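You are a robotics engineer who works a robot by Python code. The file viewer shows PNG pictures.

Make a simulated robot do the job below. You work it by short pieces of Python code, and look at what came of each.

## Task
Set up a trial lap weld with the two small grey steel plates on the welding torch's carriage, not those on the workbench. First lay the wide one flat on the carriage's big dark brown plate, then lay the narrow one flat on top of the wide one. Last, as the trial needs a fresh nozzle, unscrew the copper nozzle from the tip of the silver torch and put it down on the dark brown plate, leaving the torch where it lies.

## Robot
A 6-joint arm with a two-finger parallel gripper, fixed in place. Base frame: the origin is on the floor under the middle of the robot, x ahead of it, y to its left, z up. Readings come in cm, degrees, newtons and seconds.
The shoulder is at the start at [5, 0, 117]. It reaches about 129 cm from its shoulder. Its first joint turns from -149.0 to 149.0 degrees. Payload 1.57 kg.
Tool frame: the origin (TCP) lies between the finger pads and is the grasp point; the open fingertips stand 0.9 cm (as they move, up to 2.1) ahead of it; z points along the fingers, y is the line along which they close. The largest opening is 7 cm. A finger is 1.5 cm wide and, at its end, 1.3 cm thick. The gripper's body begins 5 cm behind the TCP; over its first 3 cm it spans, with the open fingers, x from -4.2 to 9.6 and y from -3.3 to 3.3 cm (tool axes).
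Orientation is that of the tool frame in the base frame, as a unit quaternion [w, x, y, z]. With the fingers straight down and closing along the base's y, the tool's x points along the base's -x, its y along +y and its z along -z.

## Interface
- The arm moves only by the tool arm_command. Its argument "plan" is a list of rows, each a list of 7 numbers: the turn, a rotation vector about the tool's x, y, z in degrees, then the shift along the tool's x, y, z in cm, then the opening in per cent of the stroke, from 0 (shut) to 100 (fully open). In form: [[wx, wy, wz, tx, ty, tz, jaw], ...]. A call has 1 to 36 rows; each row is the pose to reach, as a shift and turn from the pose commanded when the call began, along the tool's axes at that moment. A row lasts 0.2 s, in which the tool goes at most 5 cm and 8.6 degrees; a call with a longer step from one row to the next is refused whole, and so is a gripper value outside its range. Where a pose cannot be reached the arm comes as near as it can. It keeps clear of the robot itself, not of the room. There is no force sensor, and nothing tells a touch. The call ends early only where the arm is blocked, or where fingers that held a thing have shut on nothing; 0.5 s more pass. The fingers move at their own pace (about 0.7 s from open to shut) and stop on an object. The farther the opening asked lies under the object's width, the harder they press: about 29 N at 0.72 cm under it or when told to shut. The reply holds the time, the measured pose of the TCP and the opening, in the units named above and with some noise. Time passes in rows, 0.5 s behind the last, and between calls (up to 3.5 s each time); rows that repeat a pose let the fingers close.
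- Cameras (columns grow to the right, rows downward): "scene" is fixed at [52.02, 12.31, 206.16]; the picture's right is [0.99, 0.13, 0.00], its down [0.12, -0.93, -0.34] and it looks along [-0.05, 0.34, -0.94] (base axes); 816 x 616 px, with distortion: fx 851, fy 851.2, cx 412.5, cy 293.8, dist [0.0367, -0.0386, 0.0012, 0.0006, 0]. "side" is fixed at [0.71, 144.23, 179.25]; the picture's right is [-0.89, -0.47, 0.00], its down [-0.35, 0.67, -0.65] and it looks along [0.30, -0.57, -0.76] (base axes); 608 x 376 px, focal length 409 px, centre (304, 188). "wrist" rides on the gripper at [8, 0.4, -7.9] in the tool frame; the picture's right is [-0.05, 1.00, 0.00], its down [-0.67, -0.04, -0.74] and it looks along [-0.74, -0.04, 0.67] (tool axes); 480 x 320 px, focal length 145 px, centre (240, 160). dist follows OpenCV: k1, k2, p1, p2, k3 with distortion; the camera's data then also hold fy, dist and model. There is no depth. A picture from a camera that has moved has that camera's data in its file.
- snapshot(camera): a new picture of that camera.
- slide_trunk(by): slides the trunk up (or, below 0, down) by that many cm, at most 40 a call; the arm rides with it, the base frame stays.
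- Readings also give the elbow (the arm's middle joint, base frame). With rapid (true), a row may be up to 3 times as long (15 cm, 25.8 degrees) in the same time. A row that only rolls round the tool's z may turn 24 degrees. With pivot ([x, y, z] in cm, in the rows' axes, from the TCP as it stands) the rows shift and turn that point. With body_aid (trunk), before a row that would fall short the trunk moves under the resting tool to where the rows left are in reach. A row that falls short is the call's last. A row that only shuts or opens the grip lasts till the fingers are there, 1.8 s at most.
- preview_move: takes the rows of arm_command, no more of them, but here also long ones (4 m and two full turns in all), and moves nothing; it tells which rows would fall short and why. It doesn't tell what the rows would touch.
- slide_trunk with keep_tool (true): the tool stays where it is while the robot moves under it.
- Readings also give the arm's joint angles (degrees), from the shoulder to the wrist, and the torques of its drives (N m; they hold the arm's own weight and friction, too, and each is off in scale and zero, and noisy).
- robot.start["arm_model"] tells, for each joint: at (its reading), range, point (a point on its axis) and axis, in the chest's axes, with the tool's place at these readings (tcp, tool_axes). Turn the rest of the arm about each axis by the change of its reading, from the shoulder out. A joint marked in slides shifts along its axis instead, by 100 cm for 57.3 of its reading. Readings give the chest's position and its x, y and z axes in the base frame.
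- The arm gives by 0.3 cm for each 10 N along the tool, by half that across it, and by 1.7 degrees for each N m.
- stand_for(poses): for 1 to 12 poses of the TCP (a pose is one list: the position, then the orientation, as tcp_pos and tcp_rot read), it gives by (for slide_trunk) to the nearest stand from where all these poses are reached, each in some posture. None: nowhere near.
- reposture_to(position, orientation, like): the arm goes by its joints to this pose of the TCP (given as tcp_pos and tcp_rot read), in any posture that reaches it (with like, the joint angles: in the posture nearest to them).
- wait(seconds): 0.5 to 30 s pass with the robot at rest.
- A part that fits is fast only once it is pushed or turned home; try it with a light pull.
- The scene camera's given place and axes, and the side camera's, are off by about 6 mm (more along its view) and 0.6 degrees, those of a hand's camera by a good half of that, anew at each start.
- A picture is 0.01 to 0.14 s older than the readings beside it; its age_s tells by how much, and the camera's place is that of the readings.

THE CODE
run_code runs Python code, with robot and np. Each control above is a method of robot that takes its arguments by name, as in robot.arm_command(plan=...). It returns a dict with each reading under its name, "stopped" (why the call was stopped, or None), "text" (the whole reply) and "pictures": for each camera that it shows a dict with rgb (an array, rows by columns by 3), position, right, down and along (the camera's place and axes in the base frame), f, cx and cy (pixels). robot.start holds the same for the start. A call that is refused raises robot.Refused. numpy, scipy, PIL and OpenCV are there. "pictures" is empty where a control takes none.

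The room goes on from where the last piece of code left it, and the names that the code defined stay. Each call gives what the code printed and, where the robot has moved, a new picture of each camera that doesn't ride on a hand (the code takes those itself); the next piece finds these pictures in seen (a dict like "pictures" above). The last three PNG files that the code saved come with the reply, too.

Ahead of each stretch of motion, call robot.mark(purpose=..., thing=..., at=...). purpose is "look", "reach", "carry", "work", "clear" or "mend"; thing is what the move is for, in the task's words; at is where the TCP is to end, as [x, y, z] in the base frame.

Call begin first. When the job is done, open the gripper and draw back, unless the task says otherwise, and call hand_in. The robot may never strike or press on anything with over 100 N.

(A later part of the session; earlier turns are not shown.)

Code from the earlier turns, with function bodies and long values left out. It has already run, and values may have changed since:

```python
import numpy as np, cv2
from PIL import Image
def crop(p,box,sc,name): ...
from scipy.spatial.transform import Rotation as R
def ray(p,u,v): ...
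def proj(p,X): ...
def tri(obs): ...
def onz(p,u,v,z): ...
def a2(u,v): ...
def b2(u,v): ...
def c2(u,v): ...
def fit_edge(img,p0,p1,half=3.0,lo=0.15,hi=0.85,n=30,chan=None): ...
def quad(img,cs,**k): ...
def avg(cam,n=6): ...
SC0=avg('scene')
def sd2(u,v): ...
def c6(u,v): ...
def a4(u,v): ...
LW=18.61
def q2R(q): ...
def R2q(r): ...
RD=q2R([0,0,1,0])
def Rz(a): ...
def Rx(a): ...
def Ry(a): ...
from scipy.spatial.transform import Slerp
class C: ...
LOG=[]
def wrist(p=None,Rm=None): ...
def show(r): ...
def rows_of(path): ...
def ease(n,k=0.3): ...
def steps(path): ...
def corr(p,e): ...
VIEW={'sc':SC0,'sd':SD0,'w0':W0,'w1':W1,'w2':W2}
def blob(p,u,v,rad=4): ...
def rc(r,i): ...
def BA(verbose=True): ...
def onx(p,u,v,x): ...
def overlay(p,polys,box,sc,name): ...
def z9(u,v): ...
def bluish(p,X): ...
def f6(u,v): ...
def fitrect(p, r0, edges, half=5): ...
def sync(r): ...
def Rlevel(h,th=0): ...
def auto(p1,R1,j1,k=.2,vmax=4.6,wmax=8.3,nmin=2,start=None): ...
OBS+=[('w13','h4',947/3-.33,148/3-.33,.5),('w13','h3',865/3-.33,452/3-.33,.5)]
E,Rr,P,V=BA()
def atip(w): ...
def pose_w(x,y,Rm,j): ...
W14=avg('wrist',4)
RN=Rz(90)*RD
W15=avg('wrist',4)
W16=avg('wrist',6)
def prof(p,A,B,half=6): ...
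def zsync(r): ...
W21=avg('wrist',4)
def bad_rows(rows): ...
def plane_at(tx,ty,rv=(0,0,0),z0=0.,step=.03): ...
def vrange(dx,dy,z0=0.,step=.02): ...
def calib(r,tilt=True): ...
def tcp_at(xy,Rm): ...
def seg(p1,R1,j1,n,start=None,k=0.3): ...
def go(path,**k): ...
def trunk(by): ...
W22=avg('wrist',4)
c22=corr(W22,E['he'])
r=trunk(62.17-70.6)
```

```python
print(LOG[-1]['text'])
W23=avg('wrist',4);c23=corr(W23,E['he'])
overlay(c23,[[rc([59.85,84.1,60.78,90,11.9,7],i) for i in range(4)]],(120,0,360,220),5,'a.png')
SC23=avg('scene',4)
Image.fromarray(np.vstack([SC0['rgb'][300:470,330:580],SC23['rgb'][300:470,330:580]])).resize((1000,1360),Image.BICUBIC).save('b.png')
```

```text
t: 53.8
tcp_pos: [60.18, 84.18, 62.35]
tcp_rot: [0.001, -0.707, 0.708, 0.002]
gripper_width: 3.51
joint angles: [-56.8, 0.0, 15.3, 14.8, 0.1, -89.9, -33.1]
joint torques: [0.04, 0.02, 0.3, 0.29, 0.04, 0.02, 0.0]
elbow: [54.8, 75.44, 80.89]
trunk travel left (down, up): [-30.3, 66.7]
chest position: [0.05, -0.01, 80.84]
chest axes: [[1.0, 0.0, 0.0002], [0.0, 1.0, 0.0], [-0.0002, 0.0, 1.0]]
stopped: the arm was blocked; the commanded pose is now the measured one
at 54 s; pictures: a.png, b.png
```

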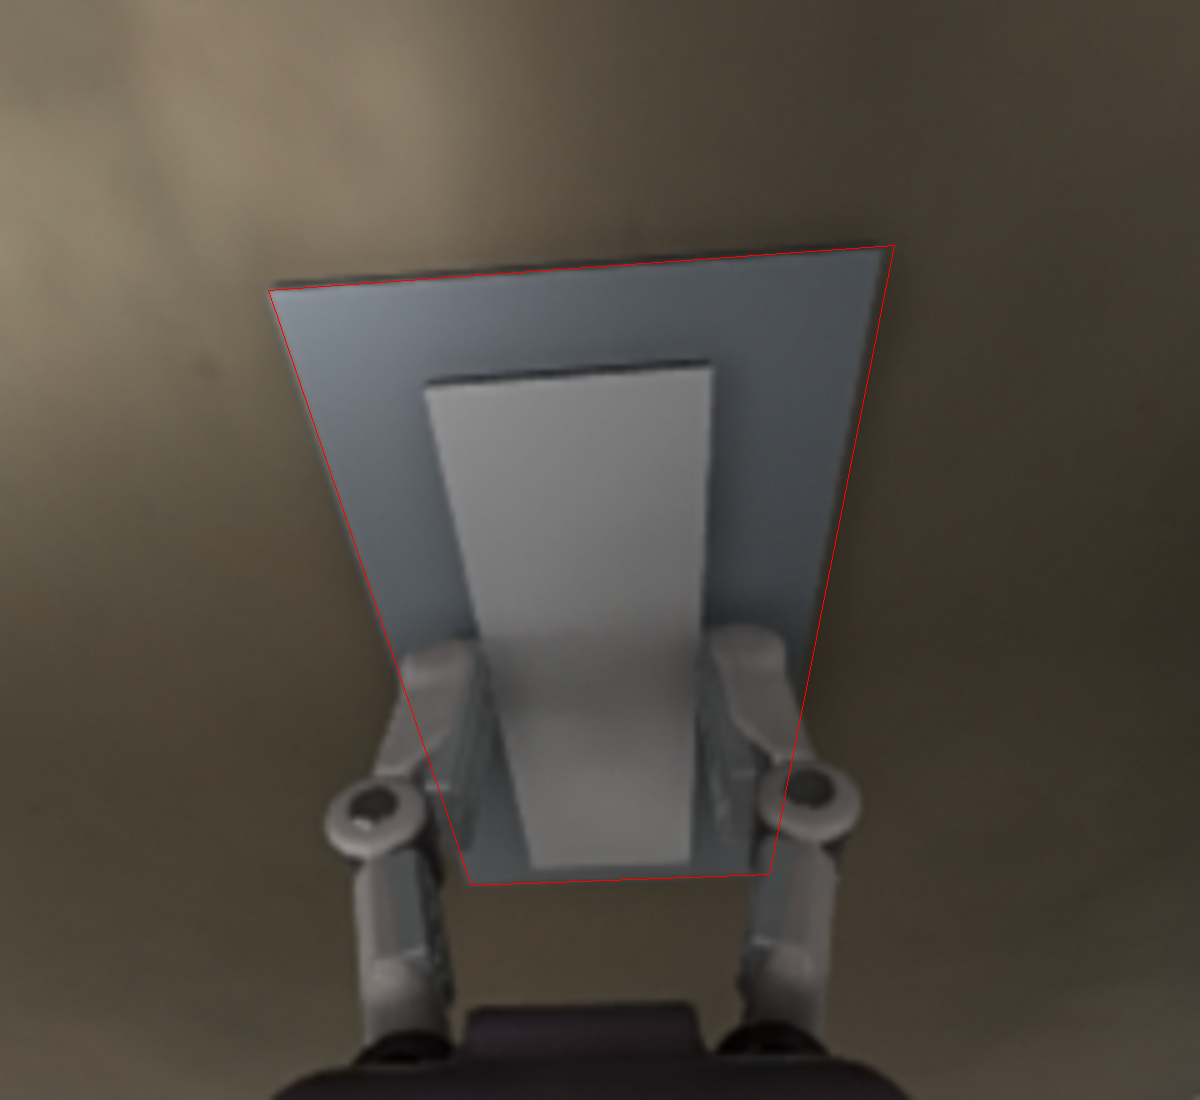

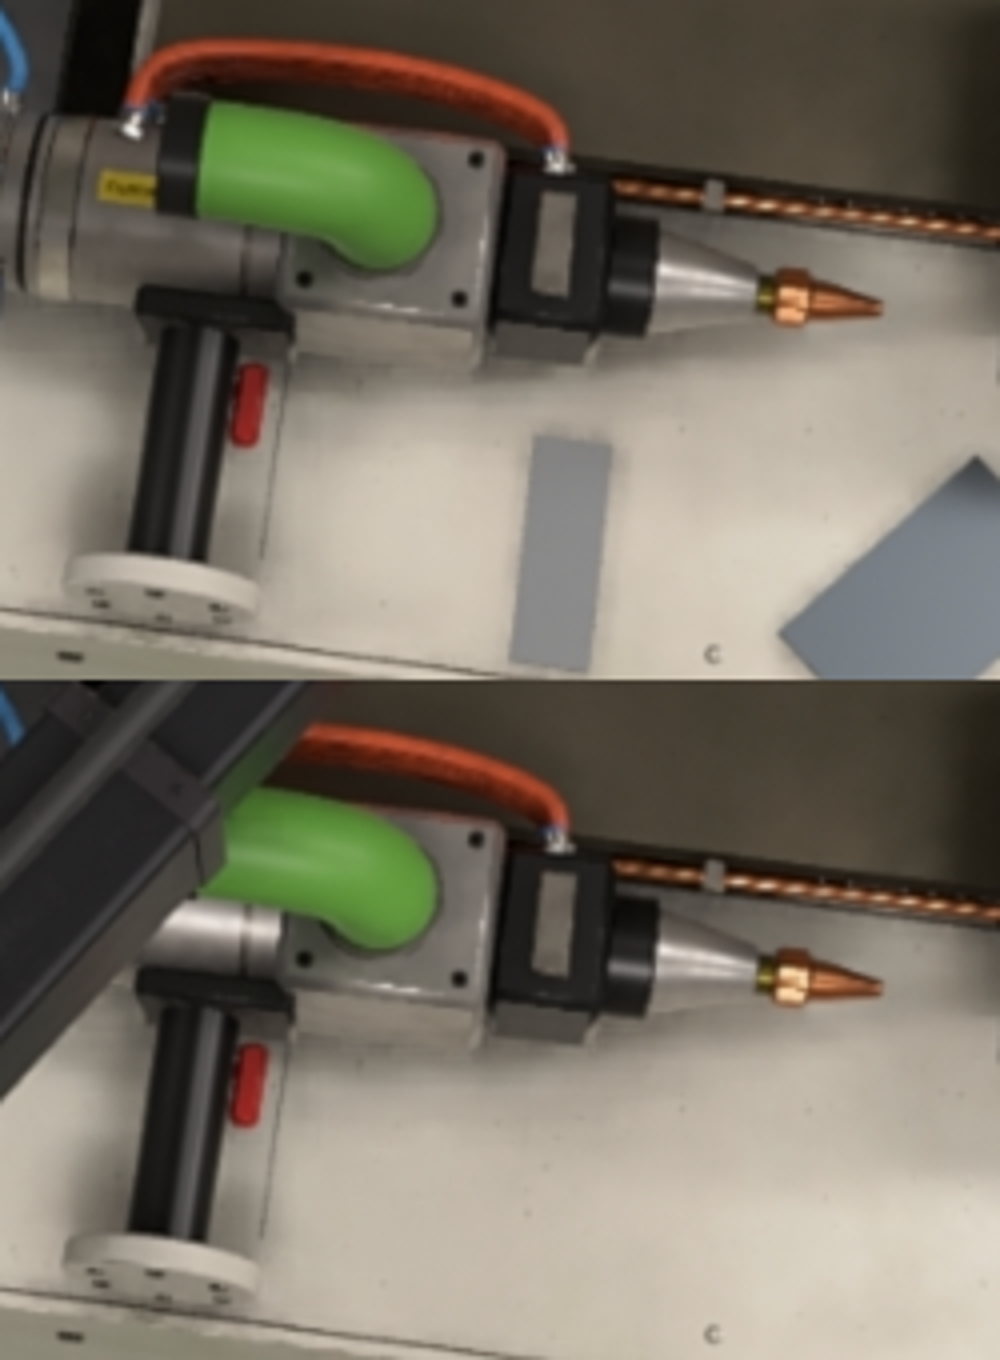

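```python
VIEW.update(w21=W21,w16=W16,w15=W15,w14=W14)
OBS+=[('w21','h2',943/3-.33,401/3-.33,.5),('w21','tip',234/3-.33,22/3-.33,1.),('w16','tip',444/3-.33,692/3-.33,1.),('w14','tip',53/3-.33,857/3-.33,1.),('w14','h1',371/3-.33,486/3-.33,.6),('w14','h3',1074/3-.33,540/3-.33,.5),('w15','h1',702/3-.33,572/3-.33,.5)]
for nm,cs in[('w15',[(753,343),(690,346),(661,114),(753,106)]),('w16',[(769,513),(677,516),(611,229),(781,218)])]:
    for i,(u,v) in enumerate(cs):OBS.append((nm,('nar',i),u/3-.33,v/3-.33,.5))
E,Rr,P,V=BA()
def nozzle(y,z,x0=65.45,x1=66.95,xt=70.4,af=2.2,a0=0,dx=0):
    rr=af/np.sqrt(3);ring=lambda x,r_,n,o=0:[np.array([x+dx,y+r_*np.cos(a),z+r_*np.sin(a)]) for a in np.radians(o+np.arange(n)*360/n)]
    A,B=ring(x0,rr,6,a0),ring(x1,rr,6,a0)
    return [A,B]+[[a,b] for a,b in zip(A,B)]+[ring(xt,.28,12)]
NZ=nozzle(P['tip'][1],P['tip'][2],a0=0)
overlay(V['w2'],NZ,(310,100,390,160),12,'a.png');overlay(V['w3'],NZ,(340,150,440,215),11,'b.png');overlay(V['w21'],NZ,(70,0,170,40),12,'c.png')
```

```text
rms 0.7216877518353816 F [ 0.8   4.71 -3.08  3.02 -1.93]
he [ 0.19  0.31 -0.25 -0.72  0.08  0.11] [0.03 0.06 0.07 0.11 0.1  0.08]
sc [-0.24  0.05  0.26  0.07 -0.04 -0.11] [0.5  0.47 0.28 0.17 0.19 0.1 ]
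sd [ 0.43 -0.04  0.35  0.27  0.13 -0.13] [0.52 0.51 0.46 0.18 0.19 0.18]
wide [74.04 40.69 58.76 48.23 11.88  7.02] [0.05 0.05 0.07 0.16 0.04 0.03]
nar [57.94 40.73 58.69 90.18 10.03  3.5 ] [0.04 0.05 0.08 0.18 0.04 0.03]
wide2L [79.78 41.01 58.76 48.4  11.87  7.02] [0.06 0.06 0.07 0.23 0.04 0.03]
wide3L [78.52 36.27 58.76 75.58 11.87  7.03] [0.05 0.06 0.07 0.2  0.04 0.03]
h1 [60.82 67.78 60.39] [0.06 0.07 0.09]
h2 [46.99 67.65 60.4 ] [0.08 0.1  0.1 ]
h3 [ 92.65 116.43  60.39] [0.16 0.18 0.1 ]
h4 [ 60.83 116.33  60.38] [0.12 0.19 0.1 ]
h5 [ 46.91 116.3   60.4 ] [0.13 0.2  0.11]
tip [70.37 52.23 62.89] [0.06 0.08 0.09]
s1 [62.53 47.01 58.29] [0.08 0.14 0.19]
s2 [69.13 43.92 58.33] [0.05 0.15 0.24]
s3 [68.09 47.69 58.33] [0.05 0.18 0.21]
  out ('w3', ('wide2L', 0)) [0.36 2.84]
  out ('sc', ('wide3L', 2)) [-1.13  3.35]
  out ('sc', ('wide3L', 3)) [ 2.68 -3.11]
at 54 s; pictures: a.png, b.png, c.png
```

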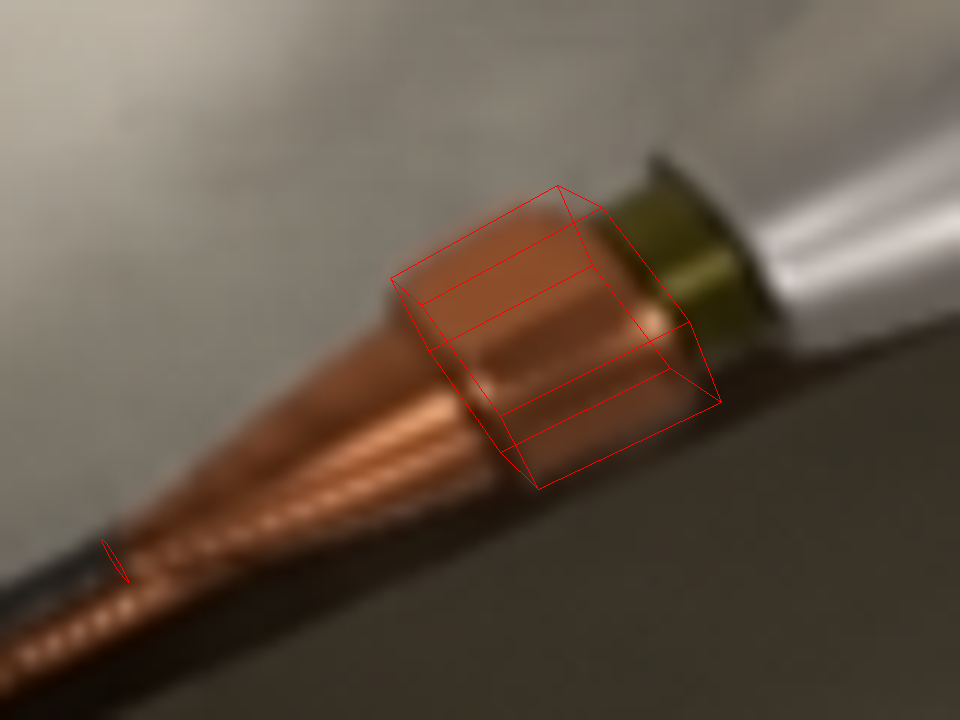

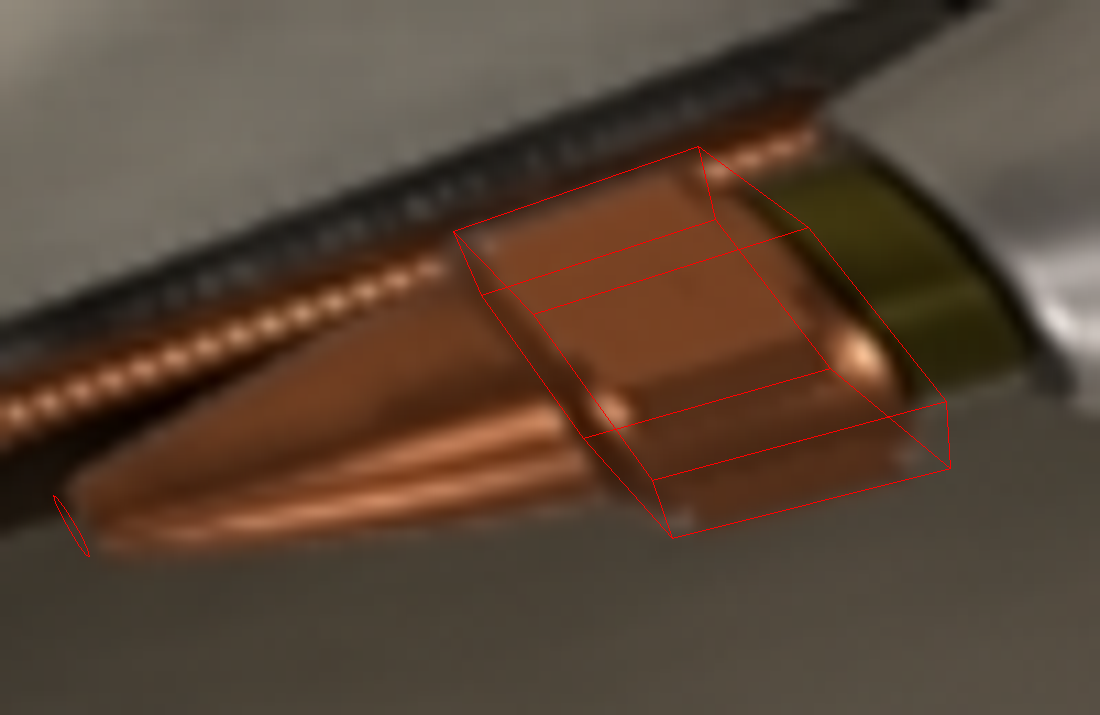

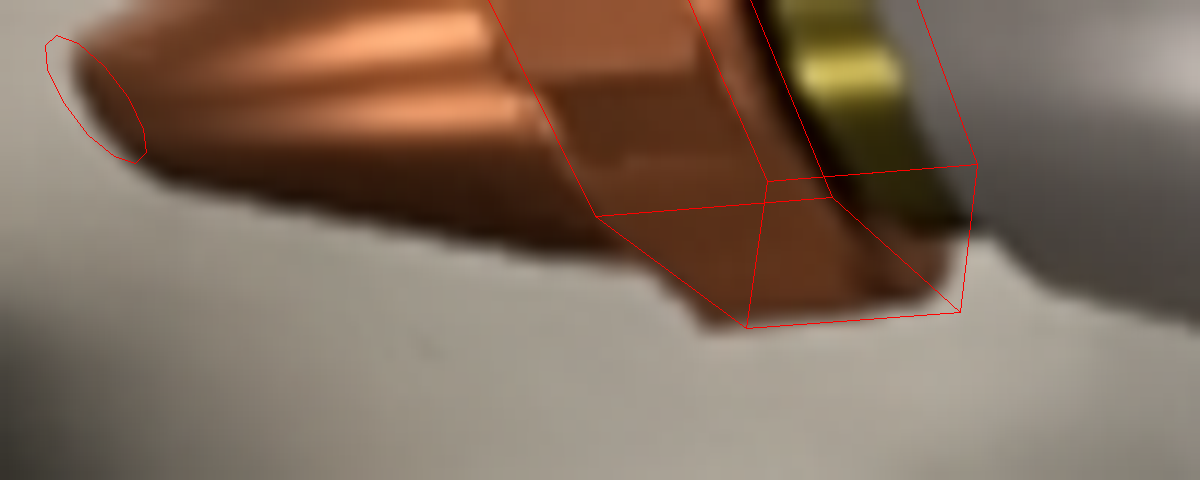

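```python
r=LOG[-1];calib(r)
robot.mark(purpose='clear',thing='narrow steel plate',at=[60.15,84.15,68.3])
r=go([(C.p.copy(),C.R,68)])
r=trunk(6.0)
W24=avg('wrist',3);crop(W24,(120,0,360,220),4,'b.png')
calib(r)
NX,NY,NZ0=66.3,52.25,62.87
def Rphi(f):return Rx(f)*RD
robot.mark(purpose='reach',thing='copper nozzle',at=[NX,NY,NZ0])
r=go(auto(tcp_at([NX,NY],Rphi(-14)),Rphi(-14),68))
W25=avg('wrist',4);c25=corr(W25,E['he'])
overlay(c25,nozzle(NY,NZ0,65.55,66.98,af=2.15,a0=30),(160,40,320,200),7,'a.png')
```

```text
plane -0.04000000000000001 [-0.06 -0.05 -0.05 -0.06] tilt deg [-0.03  0.03]
t 54.4 stopped None tcp [60.17, 84.18, 62.35] err [-0.01  0.    0.02] rot err [0.03 0.03 0.  ] w 4.75
   q [-56.8, 0.0, 15.3, 14.8, 0.1, -89.9, -33.1] tau [-0.07, 0.03, -0.03, 0.06, -0.01, -0.02, 0.0] chest [0.05, -0.0, 80.85]
t 55.7 stopped None tcp [60.02, 84.12, 68.19] err [-0.16 -0.06 -0.14] rot err [0.03 0.03 0.  ] w 4.75
   q [-56.8, 0.0, 15.3, 14.8, 0.1, -89.9, -33.1] tau [0.1, 0.01, 0.01, 0.07, -0.02, -0.03, 0.0] chest [-0.05, 0.09, 86.8]
plane -0.04000000000000001 [-0.06 -0.05 -0.05 -0.05] tilt deg [-0.03  0.  ]
t 58.9 stopped None tcp [66.04, 52.09, 68.68] err [-0.26 -0.16 -0.06] rot err [-0.25  0.11 -0.01] w 4.75
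   q [-42.9, 0.0, 10.3, 9.9, -10.4, -99.7, 42.0] tau [-0.14, 0.03, 0.44, 0.45, -0.32, -0.32, -0.05] chest [0.08, 0.04, 86.82]
at 59 s; pictures: scene, side, b.png, a.png
```

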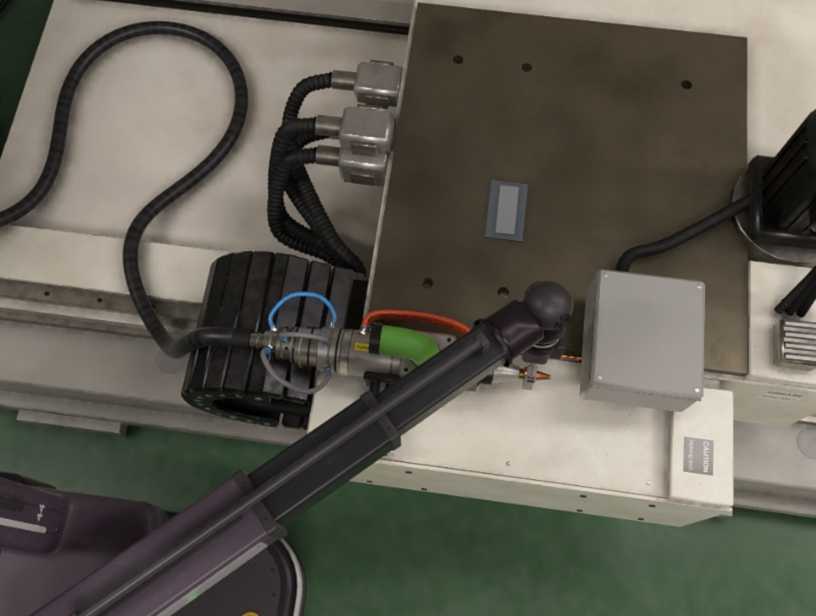

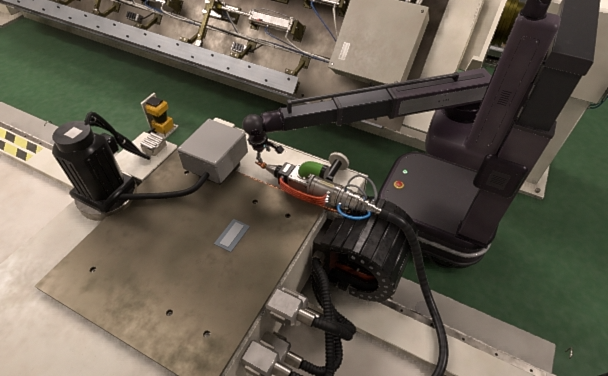

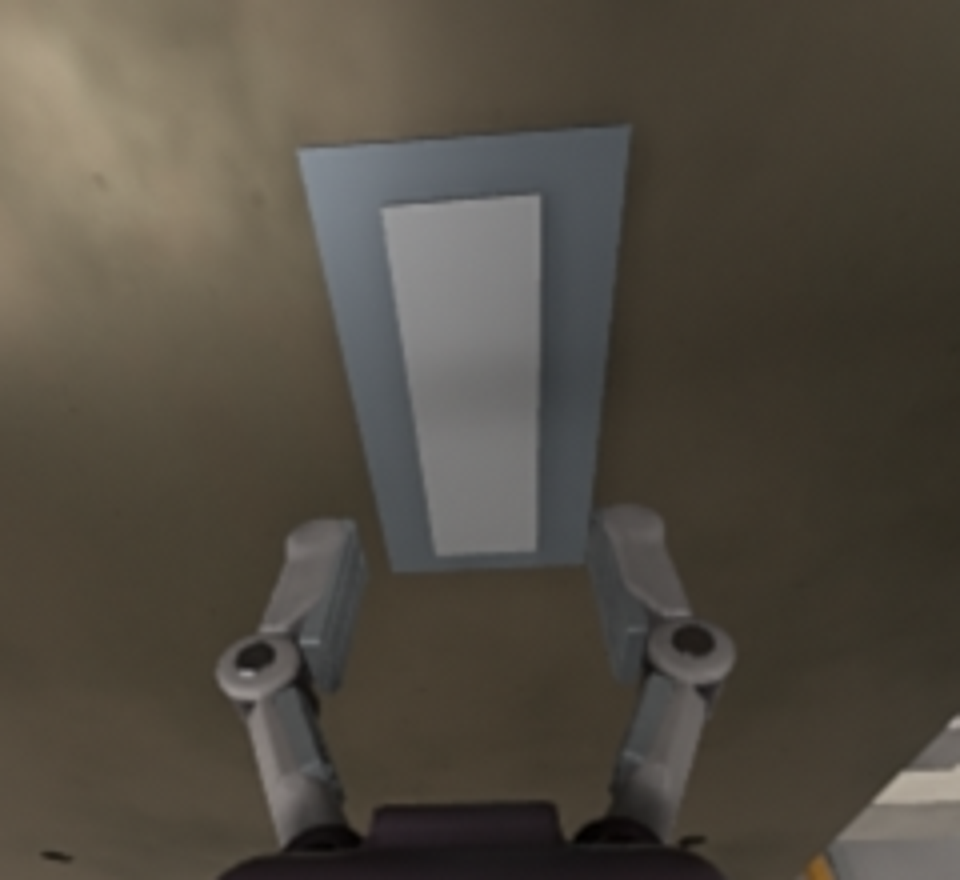

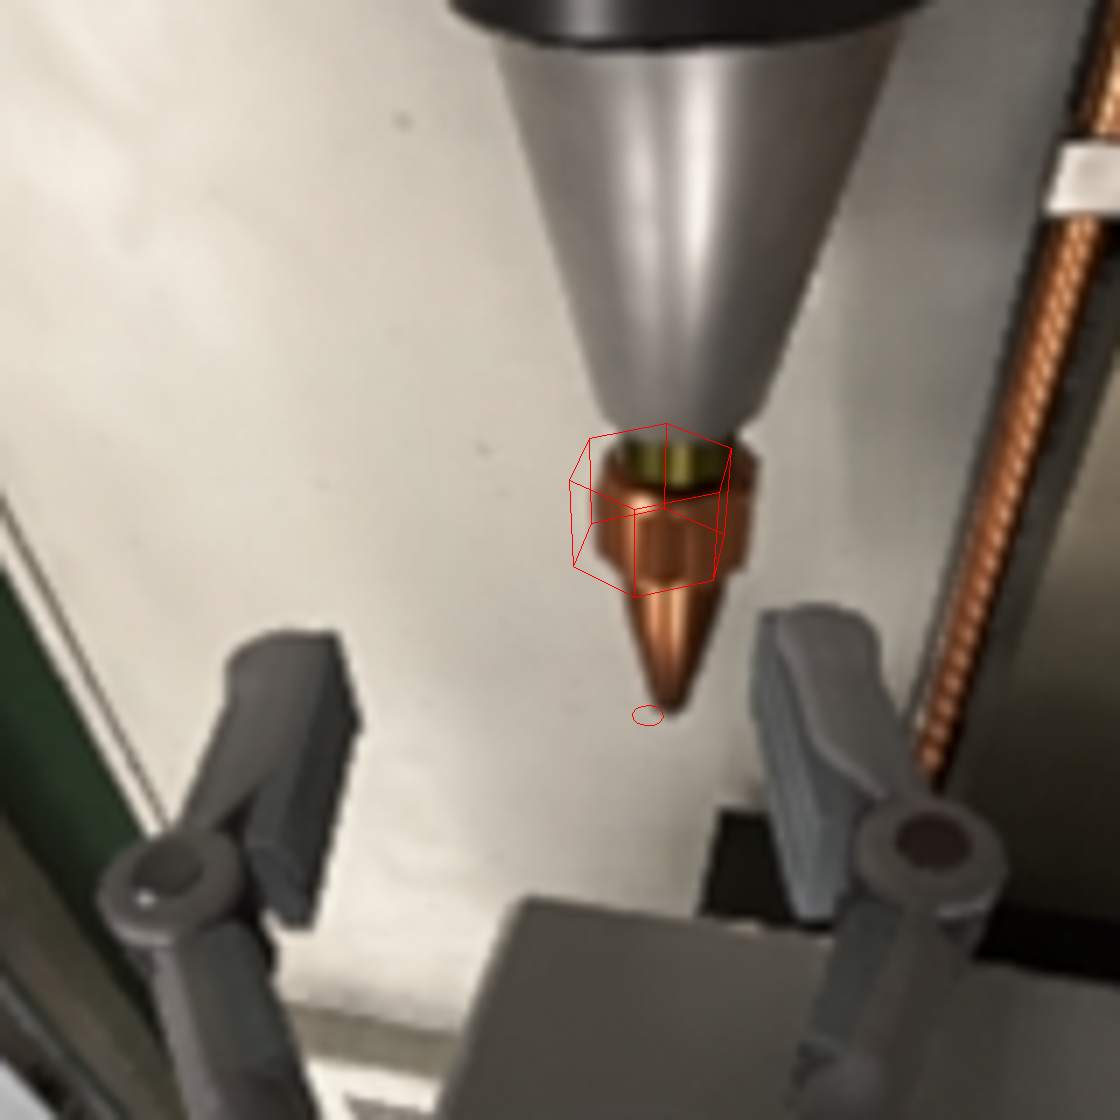

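```python
NY=52.6
robot.mark(purpose='reach',thing='copper nozzle',at=[NX,NY,NZ0])
C.p[:2]=np.array(r['tcp_pos'][:2])+[.03,.03]
r=go(seg(tcp_at([NX+.08,NY],Rphi(-14)),Rphi(-14),68,2))
r=trunk(NZ0-68.7)
W26=avg('wrist',6);c26=corr(W26,E['he'])
overlay(c26,nozzle(NY,NZ0,65.55,66.98,af=2.15,a0=30),(170,70,310,210),8,'a.png')
SD26=avg('side',4);crop(SD26,(220,100,340,210),8,'b.png');SC26=avg('scene',4)
```

```text
t 59.6 stopped None tcp [66.32, 52.71, 68.71] err [-0.06  0.11 -0.03] rot err [-0.25  0.24  0.09] w 4.75
   q [-43.0, 0.0, 10.5, 10.1, -10.4, -99.7, 42.0] tau [-0.18, 0.03, -0.33, -0.21, -0.31, -0.37, 0.01] chest [0.09, 0.05, 86.87]
t 60.9 stopped None tcp [66.33, 52.74, 63.02] err [-0.05  0.14  0.11] rot err [-0.25  0.24  0.09] w 4.75
   q [-43.0, 0.0, 10.5, 10.1, -10.4, -99.7, 42.0] tau [0.02, 0.05, -0.05, -0.12, -0.24, -0.31, 0.0] chest [-0.02, 0.04, 80.88]
at 61 s; pictures: scene, side, a.png, b.png
```

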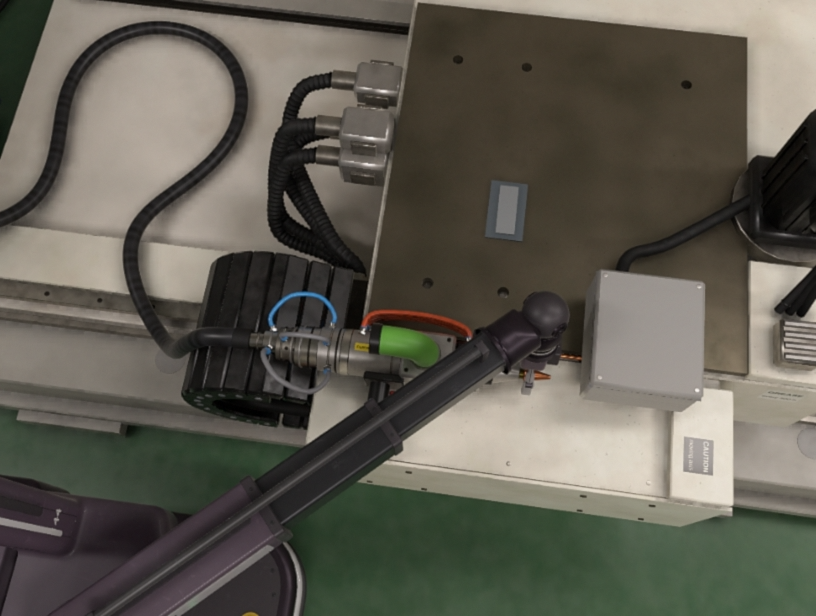

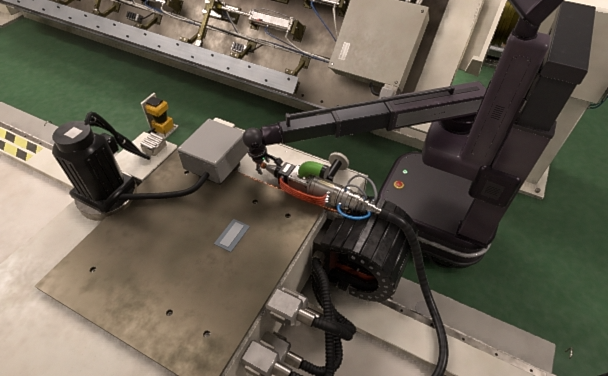

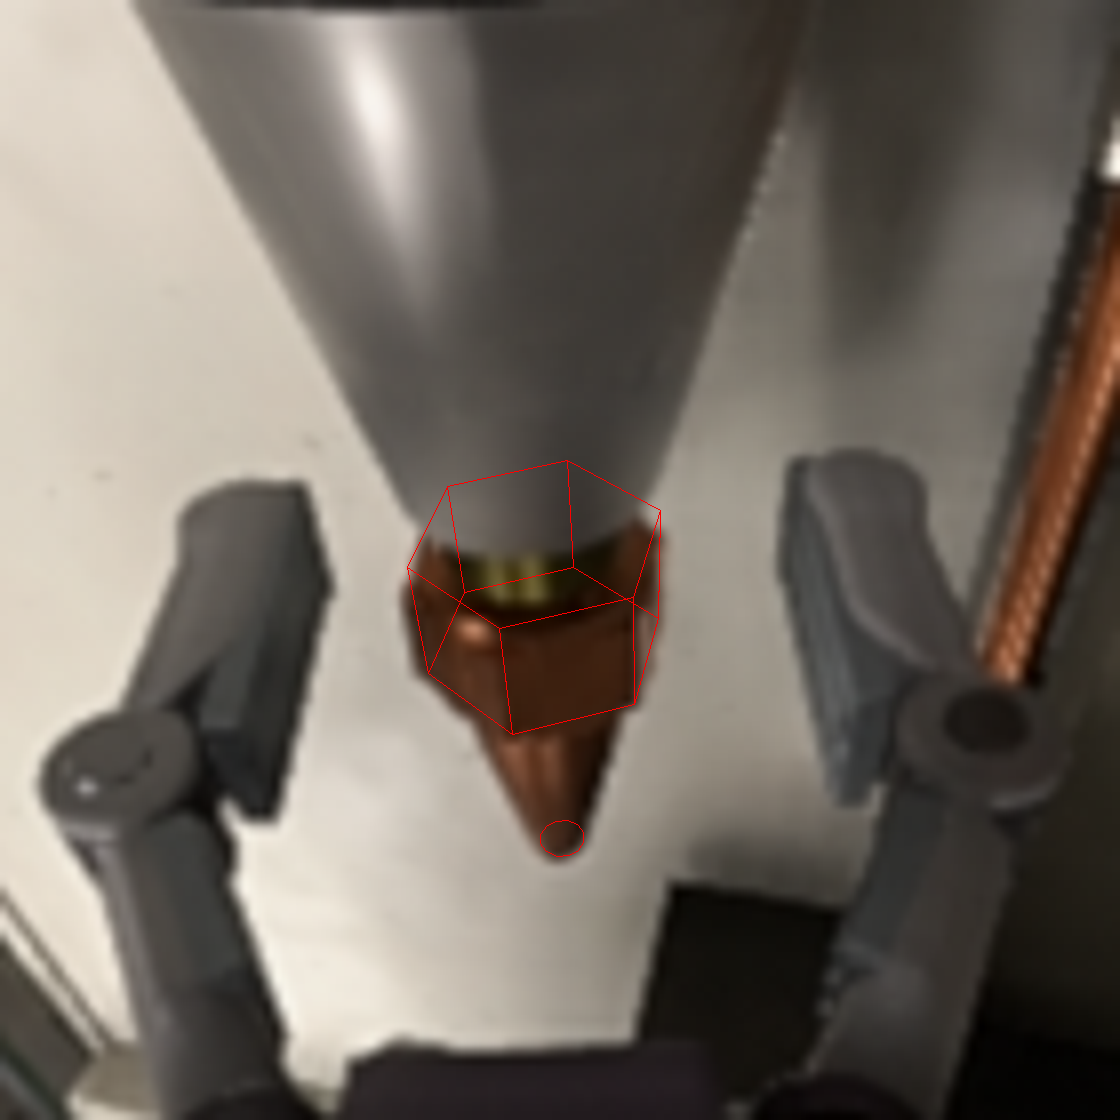

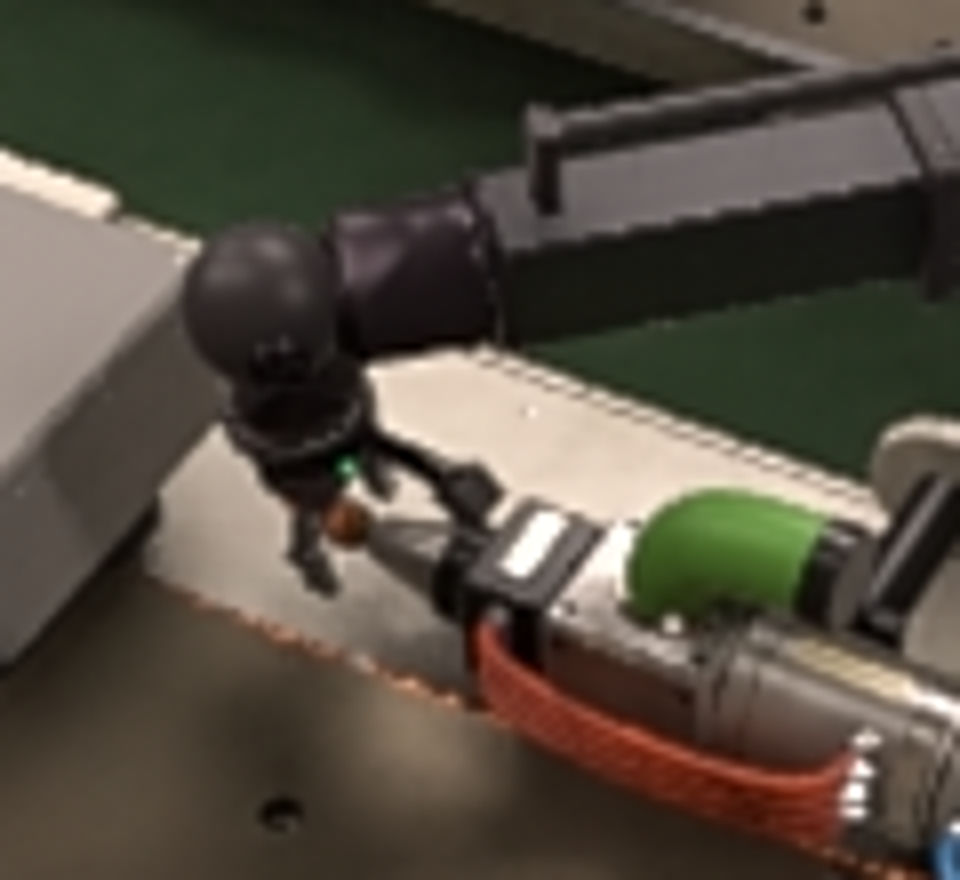

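```python
print((proj(c26,[60.6,52.57,62.87])-[170,70])*8,(proj(c26,[62,52.57,62.87])-[170,70])*8)
calib(r,tilt=False)
AX=np.array([66.38,52.46]);H=C.zw-62.87;print(H)
def pose_f(f,j,dx=0.):
    Rm=Rphi(f);return (np.array([AX[0]+dx,AX[1]-H*np.tan(np.radians(f)),C.zw])+LW*Rm.apply([0,0,1]),Rm,j)
robot.mark(purpose='work',thing='copper nozzle',at=[66.3,52.55,62.9])
path=[pose_f(-14,45),pose_f(-14,15)]+[pose_f(-14+29*t,15) for t in ease(6,.3)]
print(steps(path))
r=go(path)
def look(name='a.png'):
    Wn=avg('wrist',4);Wb=dict(Wn);Wb['rgb']=(255*(Wn['rgb']/255.)**.7).astype(np.uint8);crop(Wb,(185,100,295,200),7,name);return Wn
def torch_shift():
    S=avg('scene',3);o=[]
    for x0,y0,x1,y1 in[(255,290,345,400),(350,310,430,350)]:
        a=cv2.cvtColor(SC0['rgb'],cv2.COLOR_RGB2GRAY)[y0:y1,x0:x1].astype(np.float32);b=cv2.cvtColor(S['rgb'],cv2.COLOR_RGB2GRAY)[y0:y1,x0:x1].astype(np.float32)
        o.append(cv2.phaseCorrelate(a,b,cv2.createHanningWindow(a.shape[::-1],cv2.CV_32F))[0])
    print('torch shift cm',(np.array(o)*.175).ravel());return S
W27=look();S=torch_shift();crop(avg('side',4),(235,130,305,190),12,'b.png')
```

```text
[473.21 -80.44] [494.15 149.45]
plane -0.04000000000000001 [np.float64(0.26), np.float64(-0.34)]
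18.09861925868858
(np.float64(0.3324389066109635), np.float64(6.86842105263158))
t 63.2 stopped None tcp [66.41, 52.59, 62.84] err [ 0.03  0.16 -0.15] rot err [-0.05  0.08  0.24] w 2.39
   q [-37.8, 0.0, 8.7, 8.3, 12.0, -80.9, 36.7] tau [-0.43, 0.04, -0.69, -0.9, 1.36, 0.7, 0.08] chest [0.12, 0.06, 80.95]
torch shift cm [ 0.    0.11 -0.04  0.01]
at 63 s; pictures: scene, side, a.png, b.png
```

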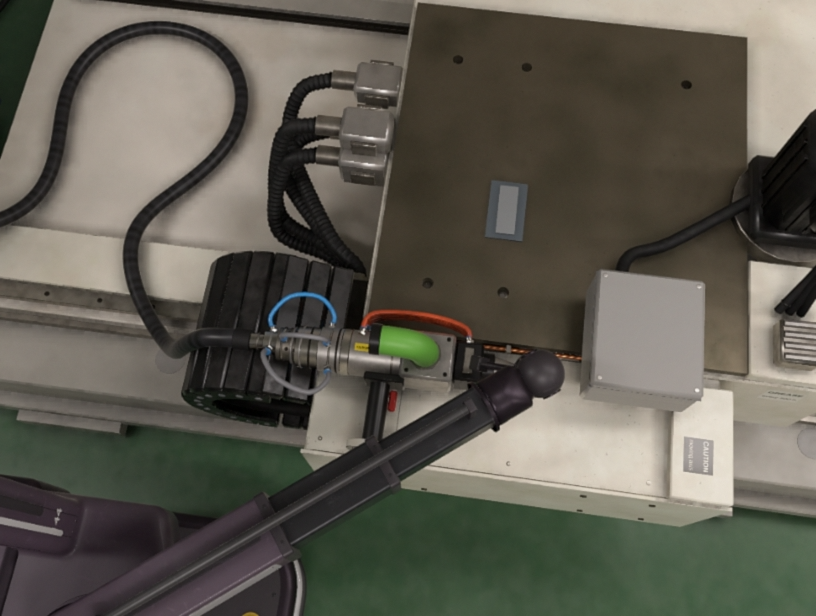

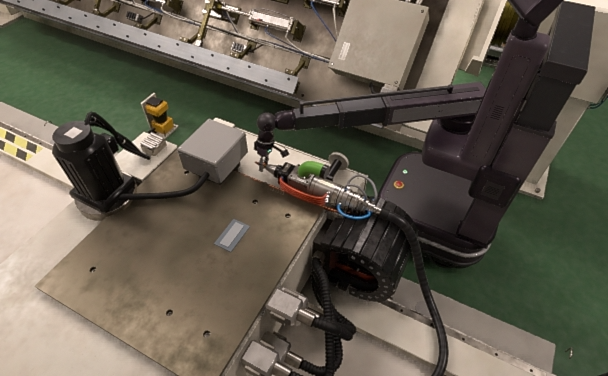

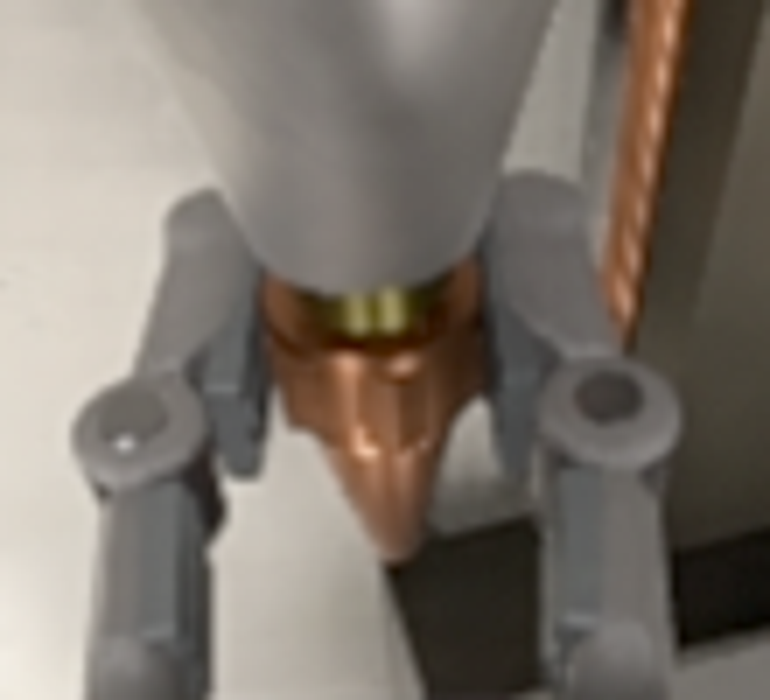

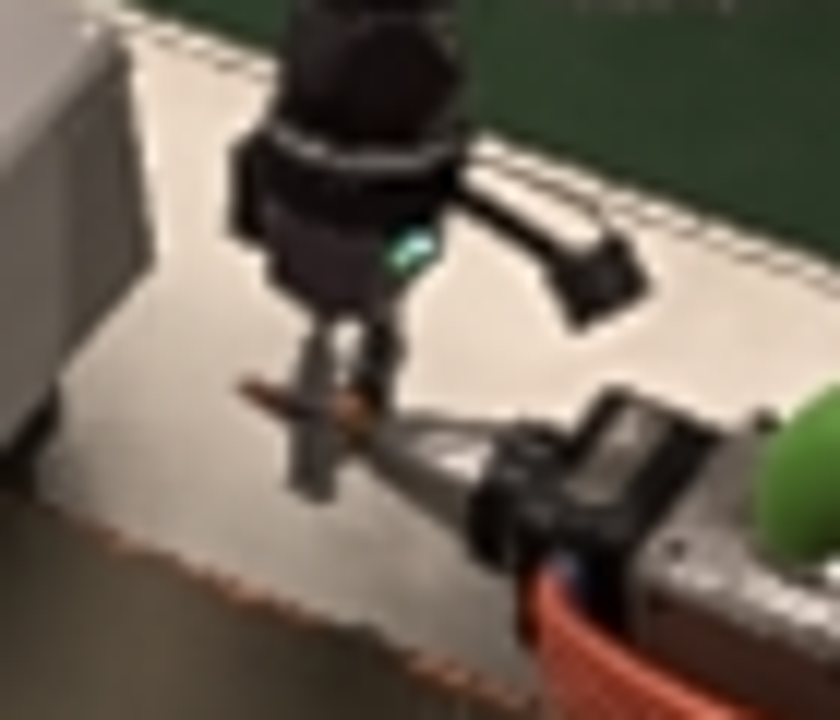

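```python
W27=avg('wrist',10)
def tile(Ws,name,box=(215,128,265,184),sc=12,g=.6):
    ims=[np.array(Image.fromarray((255*(w_['rgb']/255.)**g).astype(np.uint8)).crop(box).resize(((box[2]-box[0])*sc,(box[3]-box[1])*sc),Image.LANCZOS)) for w_ in Ws]
    Image.fromarray(np.hstack(ims)).save(name)
tile([W26,W27],'a.png')
S=avg('scene',6)
Image.fromarray(np.clip(128+3*(S['rgb'].astype(float)-SC0['rgb']),0,255).astype(np.uint8)[200:470,100:580]).resize((1440,810),Image.BICUBIC).save('b.png')
```

```text
at 63 s; pictures: a.png, b.png
```

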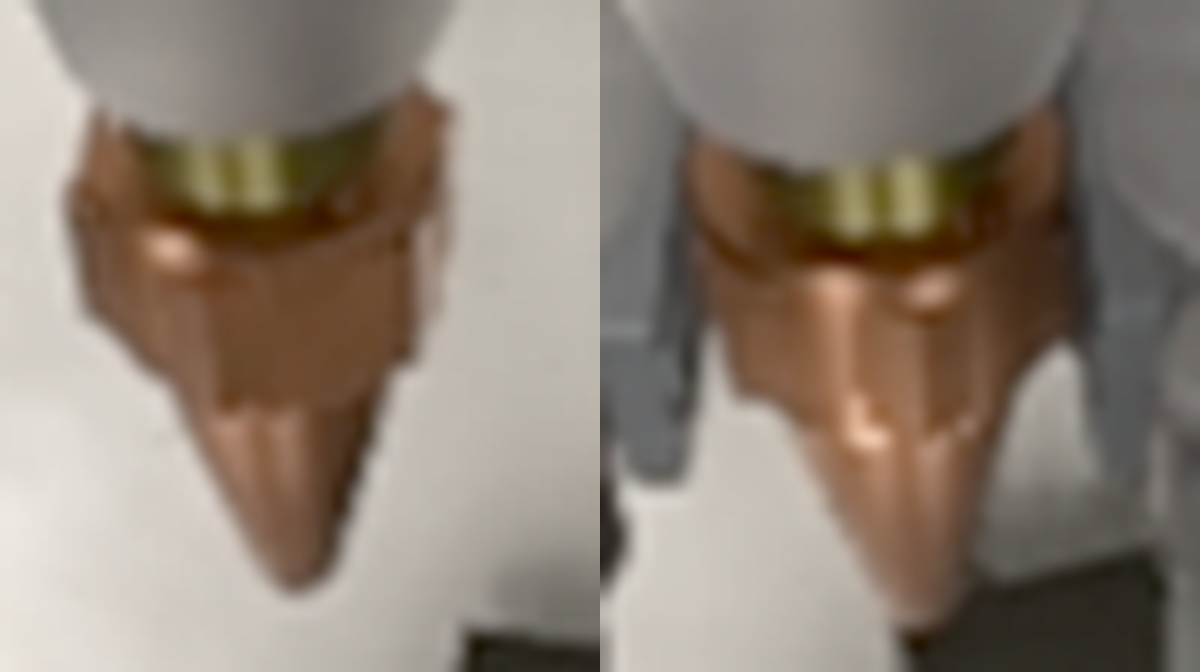

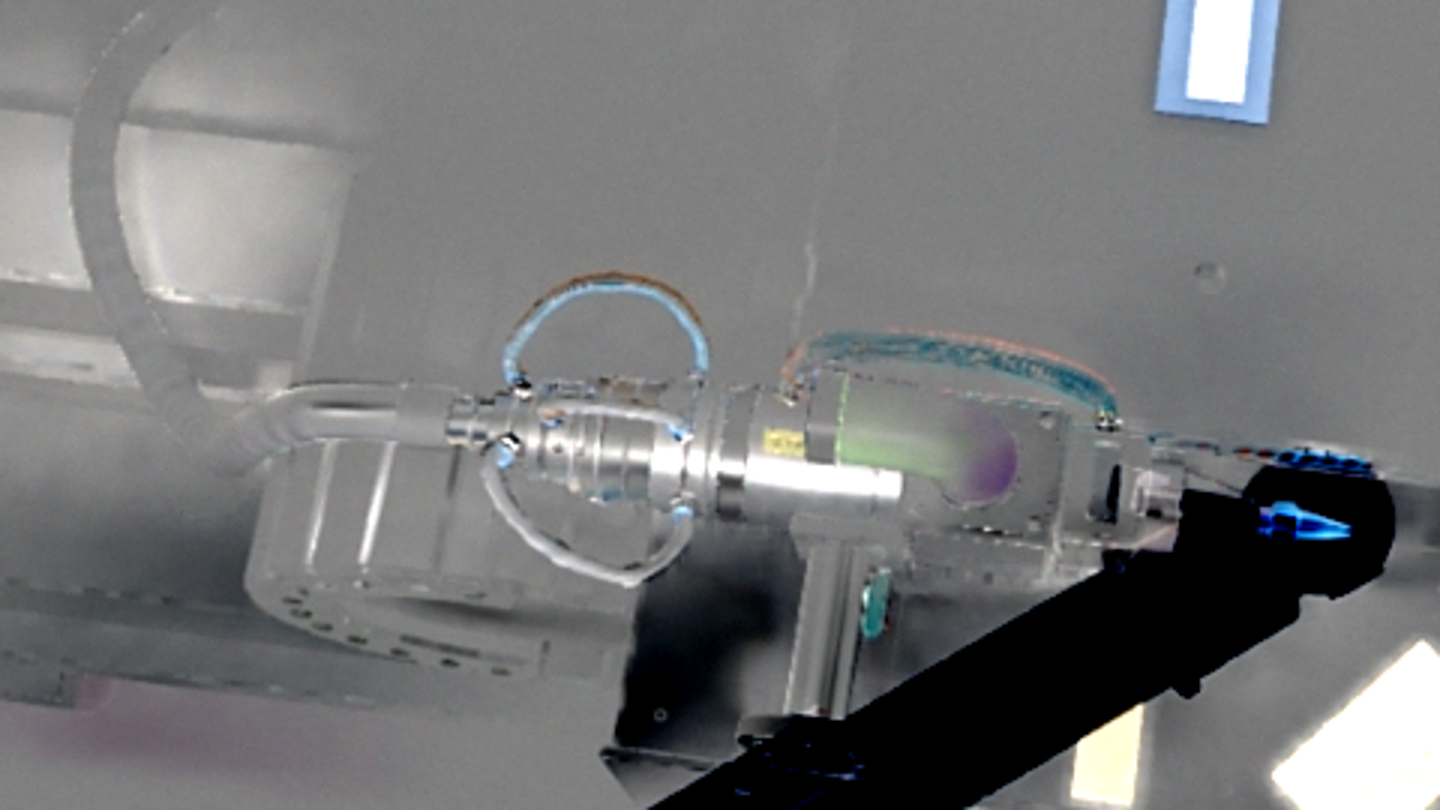

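```python
pv=robot.preview_move(plan=[[0,0,0,0,0,0,15]]);print({k:v for k,v in pv.items() if k!='pictures'})
for r_ in LOG:
    q=r_['joint angles'];t=r_['joint torques'];a5=np.sin(np.radians(q[4]))*-np.sin(np.radians(q[5]));a6=np.cos(np.radians(q[4]))*np.cos(np.radians(q[5]))
    print(r_['t'],r_['gripper_width'],'t1',t[0],'slides',t[2],t[3],'t5-g %.2f t6-g %.2f'%(t[4]-1.97*a5,t[5]-1.8*a6),'t7',t[6],'chest',r_['chest position'][:2],r_['chest axes'][2][:2])
c27=corr(W27,E['he']);Wb=dict(c27);Wb['rgb']=(255*(W27['rgb']/255.)**.6).astype(np.uint8)
overlay(Wb,nozzle(52.6,62.87,65.55,66.98,af=2.15,a0=30),(215,128,265,184),16,'a.png')
overlay(Wb,nozzle(52.6,62.87,65.55,66.98,af=2.15,a0=59),(215,128,265,184),16,'b.png')
```

```text
{'stopped': None, 'text': 'every row is in reach', 'every row is in reach': ''}
2.4 3.58 t1 0.16 slides -0.35 -0.42 t5-g 0.04 t6-g -0.07 t7 -0.03 chest [-0.03, 0.02] [-0.0001, 0.0]
6.1 3.58 t1 0.41 slides 0.07 0.08 t5-g 0.10 t6-g -0.03 t7 -0.02 chest [-0.01, 0.06] [-0.0001, 0.0]
7.6 3.58 t1 -0.09 slides -0.35 -0.26 t5-g -0.03 t6-g -0.03 t7 -0.01 chest [0.04, -0.07] [0.0, 0.0001]
9.0 3.58 t1 -0.48 slides 0.15 0.2 t5-g -0.06 t6-g 0.04 t7 0.02 chest [0.04, -0.07] [0.0, 0.0001]
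10.0 3.66 t1 -0.61 slides -2.0 -2.49 t5-g 0.23 t6-g -0.85 t7 0.02 chest [-0.29, -0.08] [-0.0021, -0.0009]
12.3 3.72 t1 4.9 slides -2.94 -3.57 t5-g -1.75 t6-g -1.41 t7 -0.15 chest [-0.29, -0.06] [-0.0021, -0.0006]
13.1 3.77 t1 6.56 slides -2.56 -3.3 t5-g -2.29 t6-g -1.41 t7 -0.14 chest [-0.3, -0.05] [-0.0022, -0.0004]
14.2 3.35 t1 -0.21 slides 0.09 0.12 t5-g -0.03 t6-g -0.00 t7 0.01 chest [-0.09, 0.07] [0.0, 0.0]
18.6 3.35 t1 0.31 slides -0.11 -0.13 t5-g 0.05 t6-g -0.12 t7 -0.03 chest [-0.09, 0.07] [0.0, 0.0]
21.4 3.35 t1 0.02 slides 0.19 0.26 t5-g -0.05 t6-g -0.00 t7 0.03 chest [0.05, 0.01] [0.0, 0.0]
23.5 0.33 t1 0.14 slides -0.13 0.04 t5-g 0.37 t6-g -0.02 t7 0.07 chest [0.06, 0.02] [0.0001, 0.0001]
26.6 0.33 t1 0.0 slides -0.12 -0.14 t5-g 0.65 t6-g -0.03 t7 -0.01 chest [-0.04, 0.01] [0.0001, 0.0001]
30.5 0.33 t1 0.32 slides -0.17 -0.36 t5-g 0.34 t6-g 0.23 t7 -0.03 chest [-0.05, 0.02] [0.0001, 0.0003]
34.8 3.31 t1 -0.14 slides 0.34 -0.09 t5-g 0.02 t6-g -0.07 t7 -0.03 chest [0.0, -0.09] [0.0, 0.0]
36.5 3.31 t1 -0.02 slides -0.04 -0.05 t5-g 0.04 t6-g 0.00 t7 -0.01 chest [-0.11, -0.02] [-0.0001, 0.0001]
39.7 4.44 t1 -0.38 slides -0.07 -0.24 t5-g -0.13 t6-g -0.10 t7 0.04 chest [-0.1, -0.02] [0.0, 0.0001]
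41.3 4.44 t1 -0.09 slides -0.2 -0.09 t5-g -0.04 t6-g -0.03 t7 0.0 chest [0.02, -0.03] [0.0, 0.0001]
42.1 2.5 t1 -0.21 slides -0.64 -0.79 t5-g -0.17 t6-g -0.22 t7 0.01 chest [-0.19, -0.02] [-0.001, -0.0005]
43.0 2.64 t1 -0.18 slides 0.39 0.52 t5-g -0.00 t6-g 0.08 t7 0.01 chest [0.02, 0.04] [-0.0001, 0.0]
43.5 4.45 t1 -0.09 slides -0.05 -0.09 t5-g -0.01 t6-g -0.04 t7 0.0 chest [0.02, 0.04] [-0.0001, 0.0001]
44.1 4.45 t1 0.09 slides -0.12 -0.16 t5-g -0.03 t6-g -0.03 t7 0.0 chest [0.08, 0.03] [-0.0001, 0.0]
44.6 4.45 t1 0.27 slides 0.0 0.1 t5-g 0.11 t6-g -0.16 t7 -0.02 chest [0.01, 0.13] [-0.0003, -0.0001]
45.9 3.51 t1 0.57 slides -1.07 -1.39 t5-g -0.27 t6-g -0.54 t7 -0.02 chest [-0.21, -0.16] [-0.0024, -0.0014]
46.6 3.51 t1 -0.4 slides -0.04 -0.11 t5-g -0.01 t6-g 0.03 t7 0.03 chest [-0.13, -0.01] [-0.0001, 0.0001]
48.2 3.51 t1 -0.13 slides 0.02 0.11 t5-g -0.03 t6-g -0.03 t7 0.0 chest [0.05, -0.14] [0.0, 0.0001]
50.1 3.51 t1 -0.05 slides -0.02 0.02 t5-g 0.09 t6-g 0.10 t7 -0.04 chest [0.04, -0.14] [-0.0001, 0.0002]
52.1 3.51 t1 -0.03 slides -0.4 -0.31 t5-g 0.03 t6-g 0.10 t7 0.02 chest [0.04, -0.13] [-0.0001, 0.0002]
53.8 3.51 t1 0.04 slides 0.3 0.29 t5-g 0.04 t6-g 0.02 t7 0.0 chest [0.05, -0.01] [-0.0002, 0.0]
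54.4 4.75 t1 -0.07 slides -0.03 0.06 t5-g -0.01 t6-g -0.02 t7 0.0 chest [0.05, -0.0] [-0.0001, 0.0001]
55.7 4.75 t1 0.1 slides 0.01 0.07 t5-g -0.02 t6-g -0.03 t7 0.0 chest [-0.05, 0.09] [-0.0001, 0.0001]
58.9 4.75 t1 -0.14 slides 0.44 0.45 t5-g 0.03 t6-g -0.02 t7 -0.05 chest [0.08, 0.04] [-0.0001, 0.0]
59.6 4.75 t1 -0.18 slides -0.33 -0.21 t5-g 0.04 t6-g -0.07 t7 0.01 chest [0.09, 0.05] [0.0, 0.0001]
60.9 4.75 t1 0.02 slides -0.05 -0.12 t5-g 0.11 t6-g -0.01 t7 0.0 chest [-0.02, 0.04] [-0.0001, 0.0001]
63.2 2.39 t1 -0.43 slides -0.69 -0.9 t5-g 0.96 t6-g 0.42 t7 0.08 chest [0.12, 0.06] [0.0009, 0.0008]
at 63 s; pictures: scene, side, a.png, b.png
```

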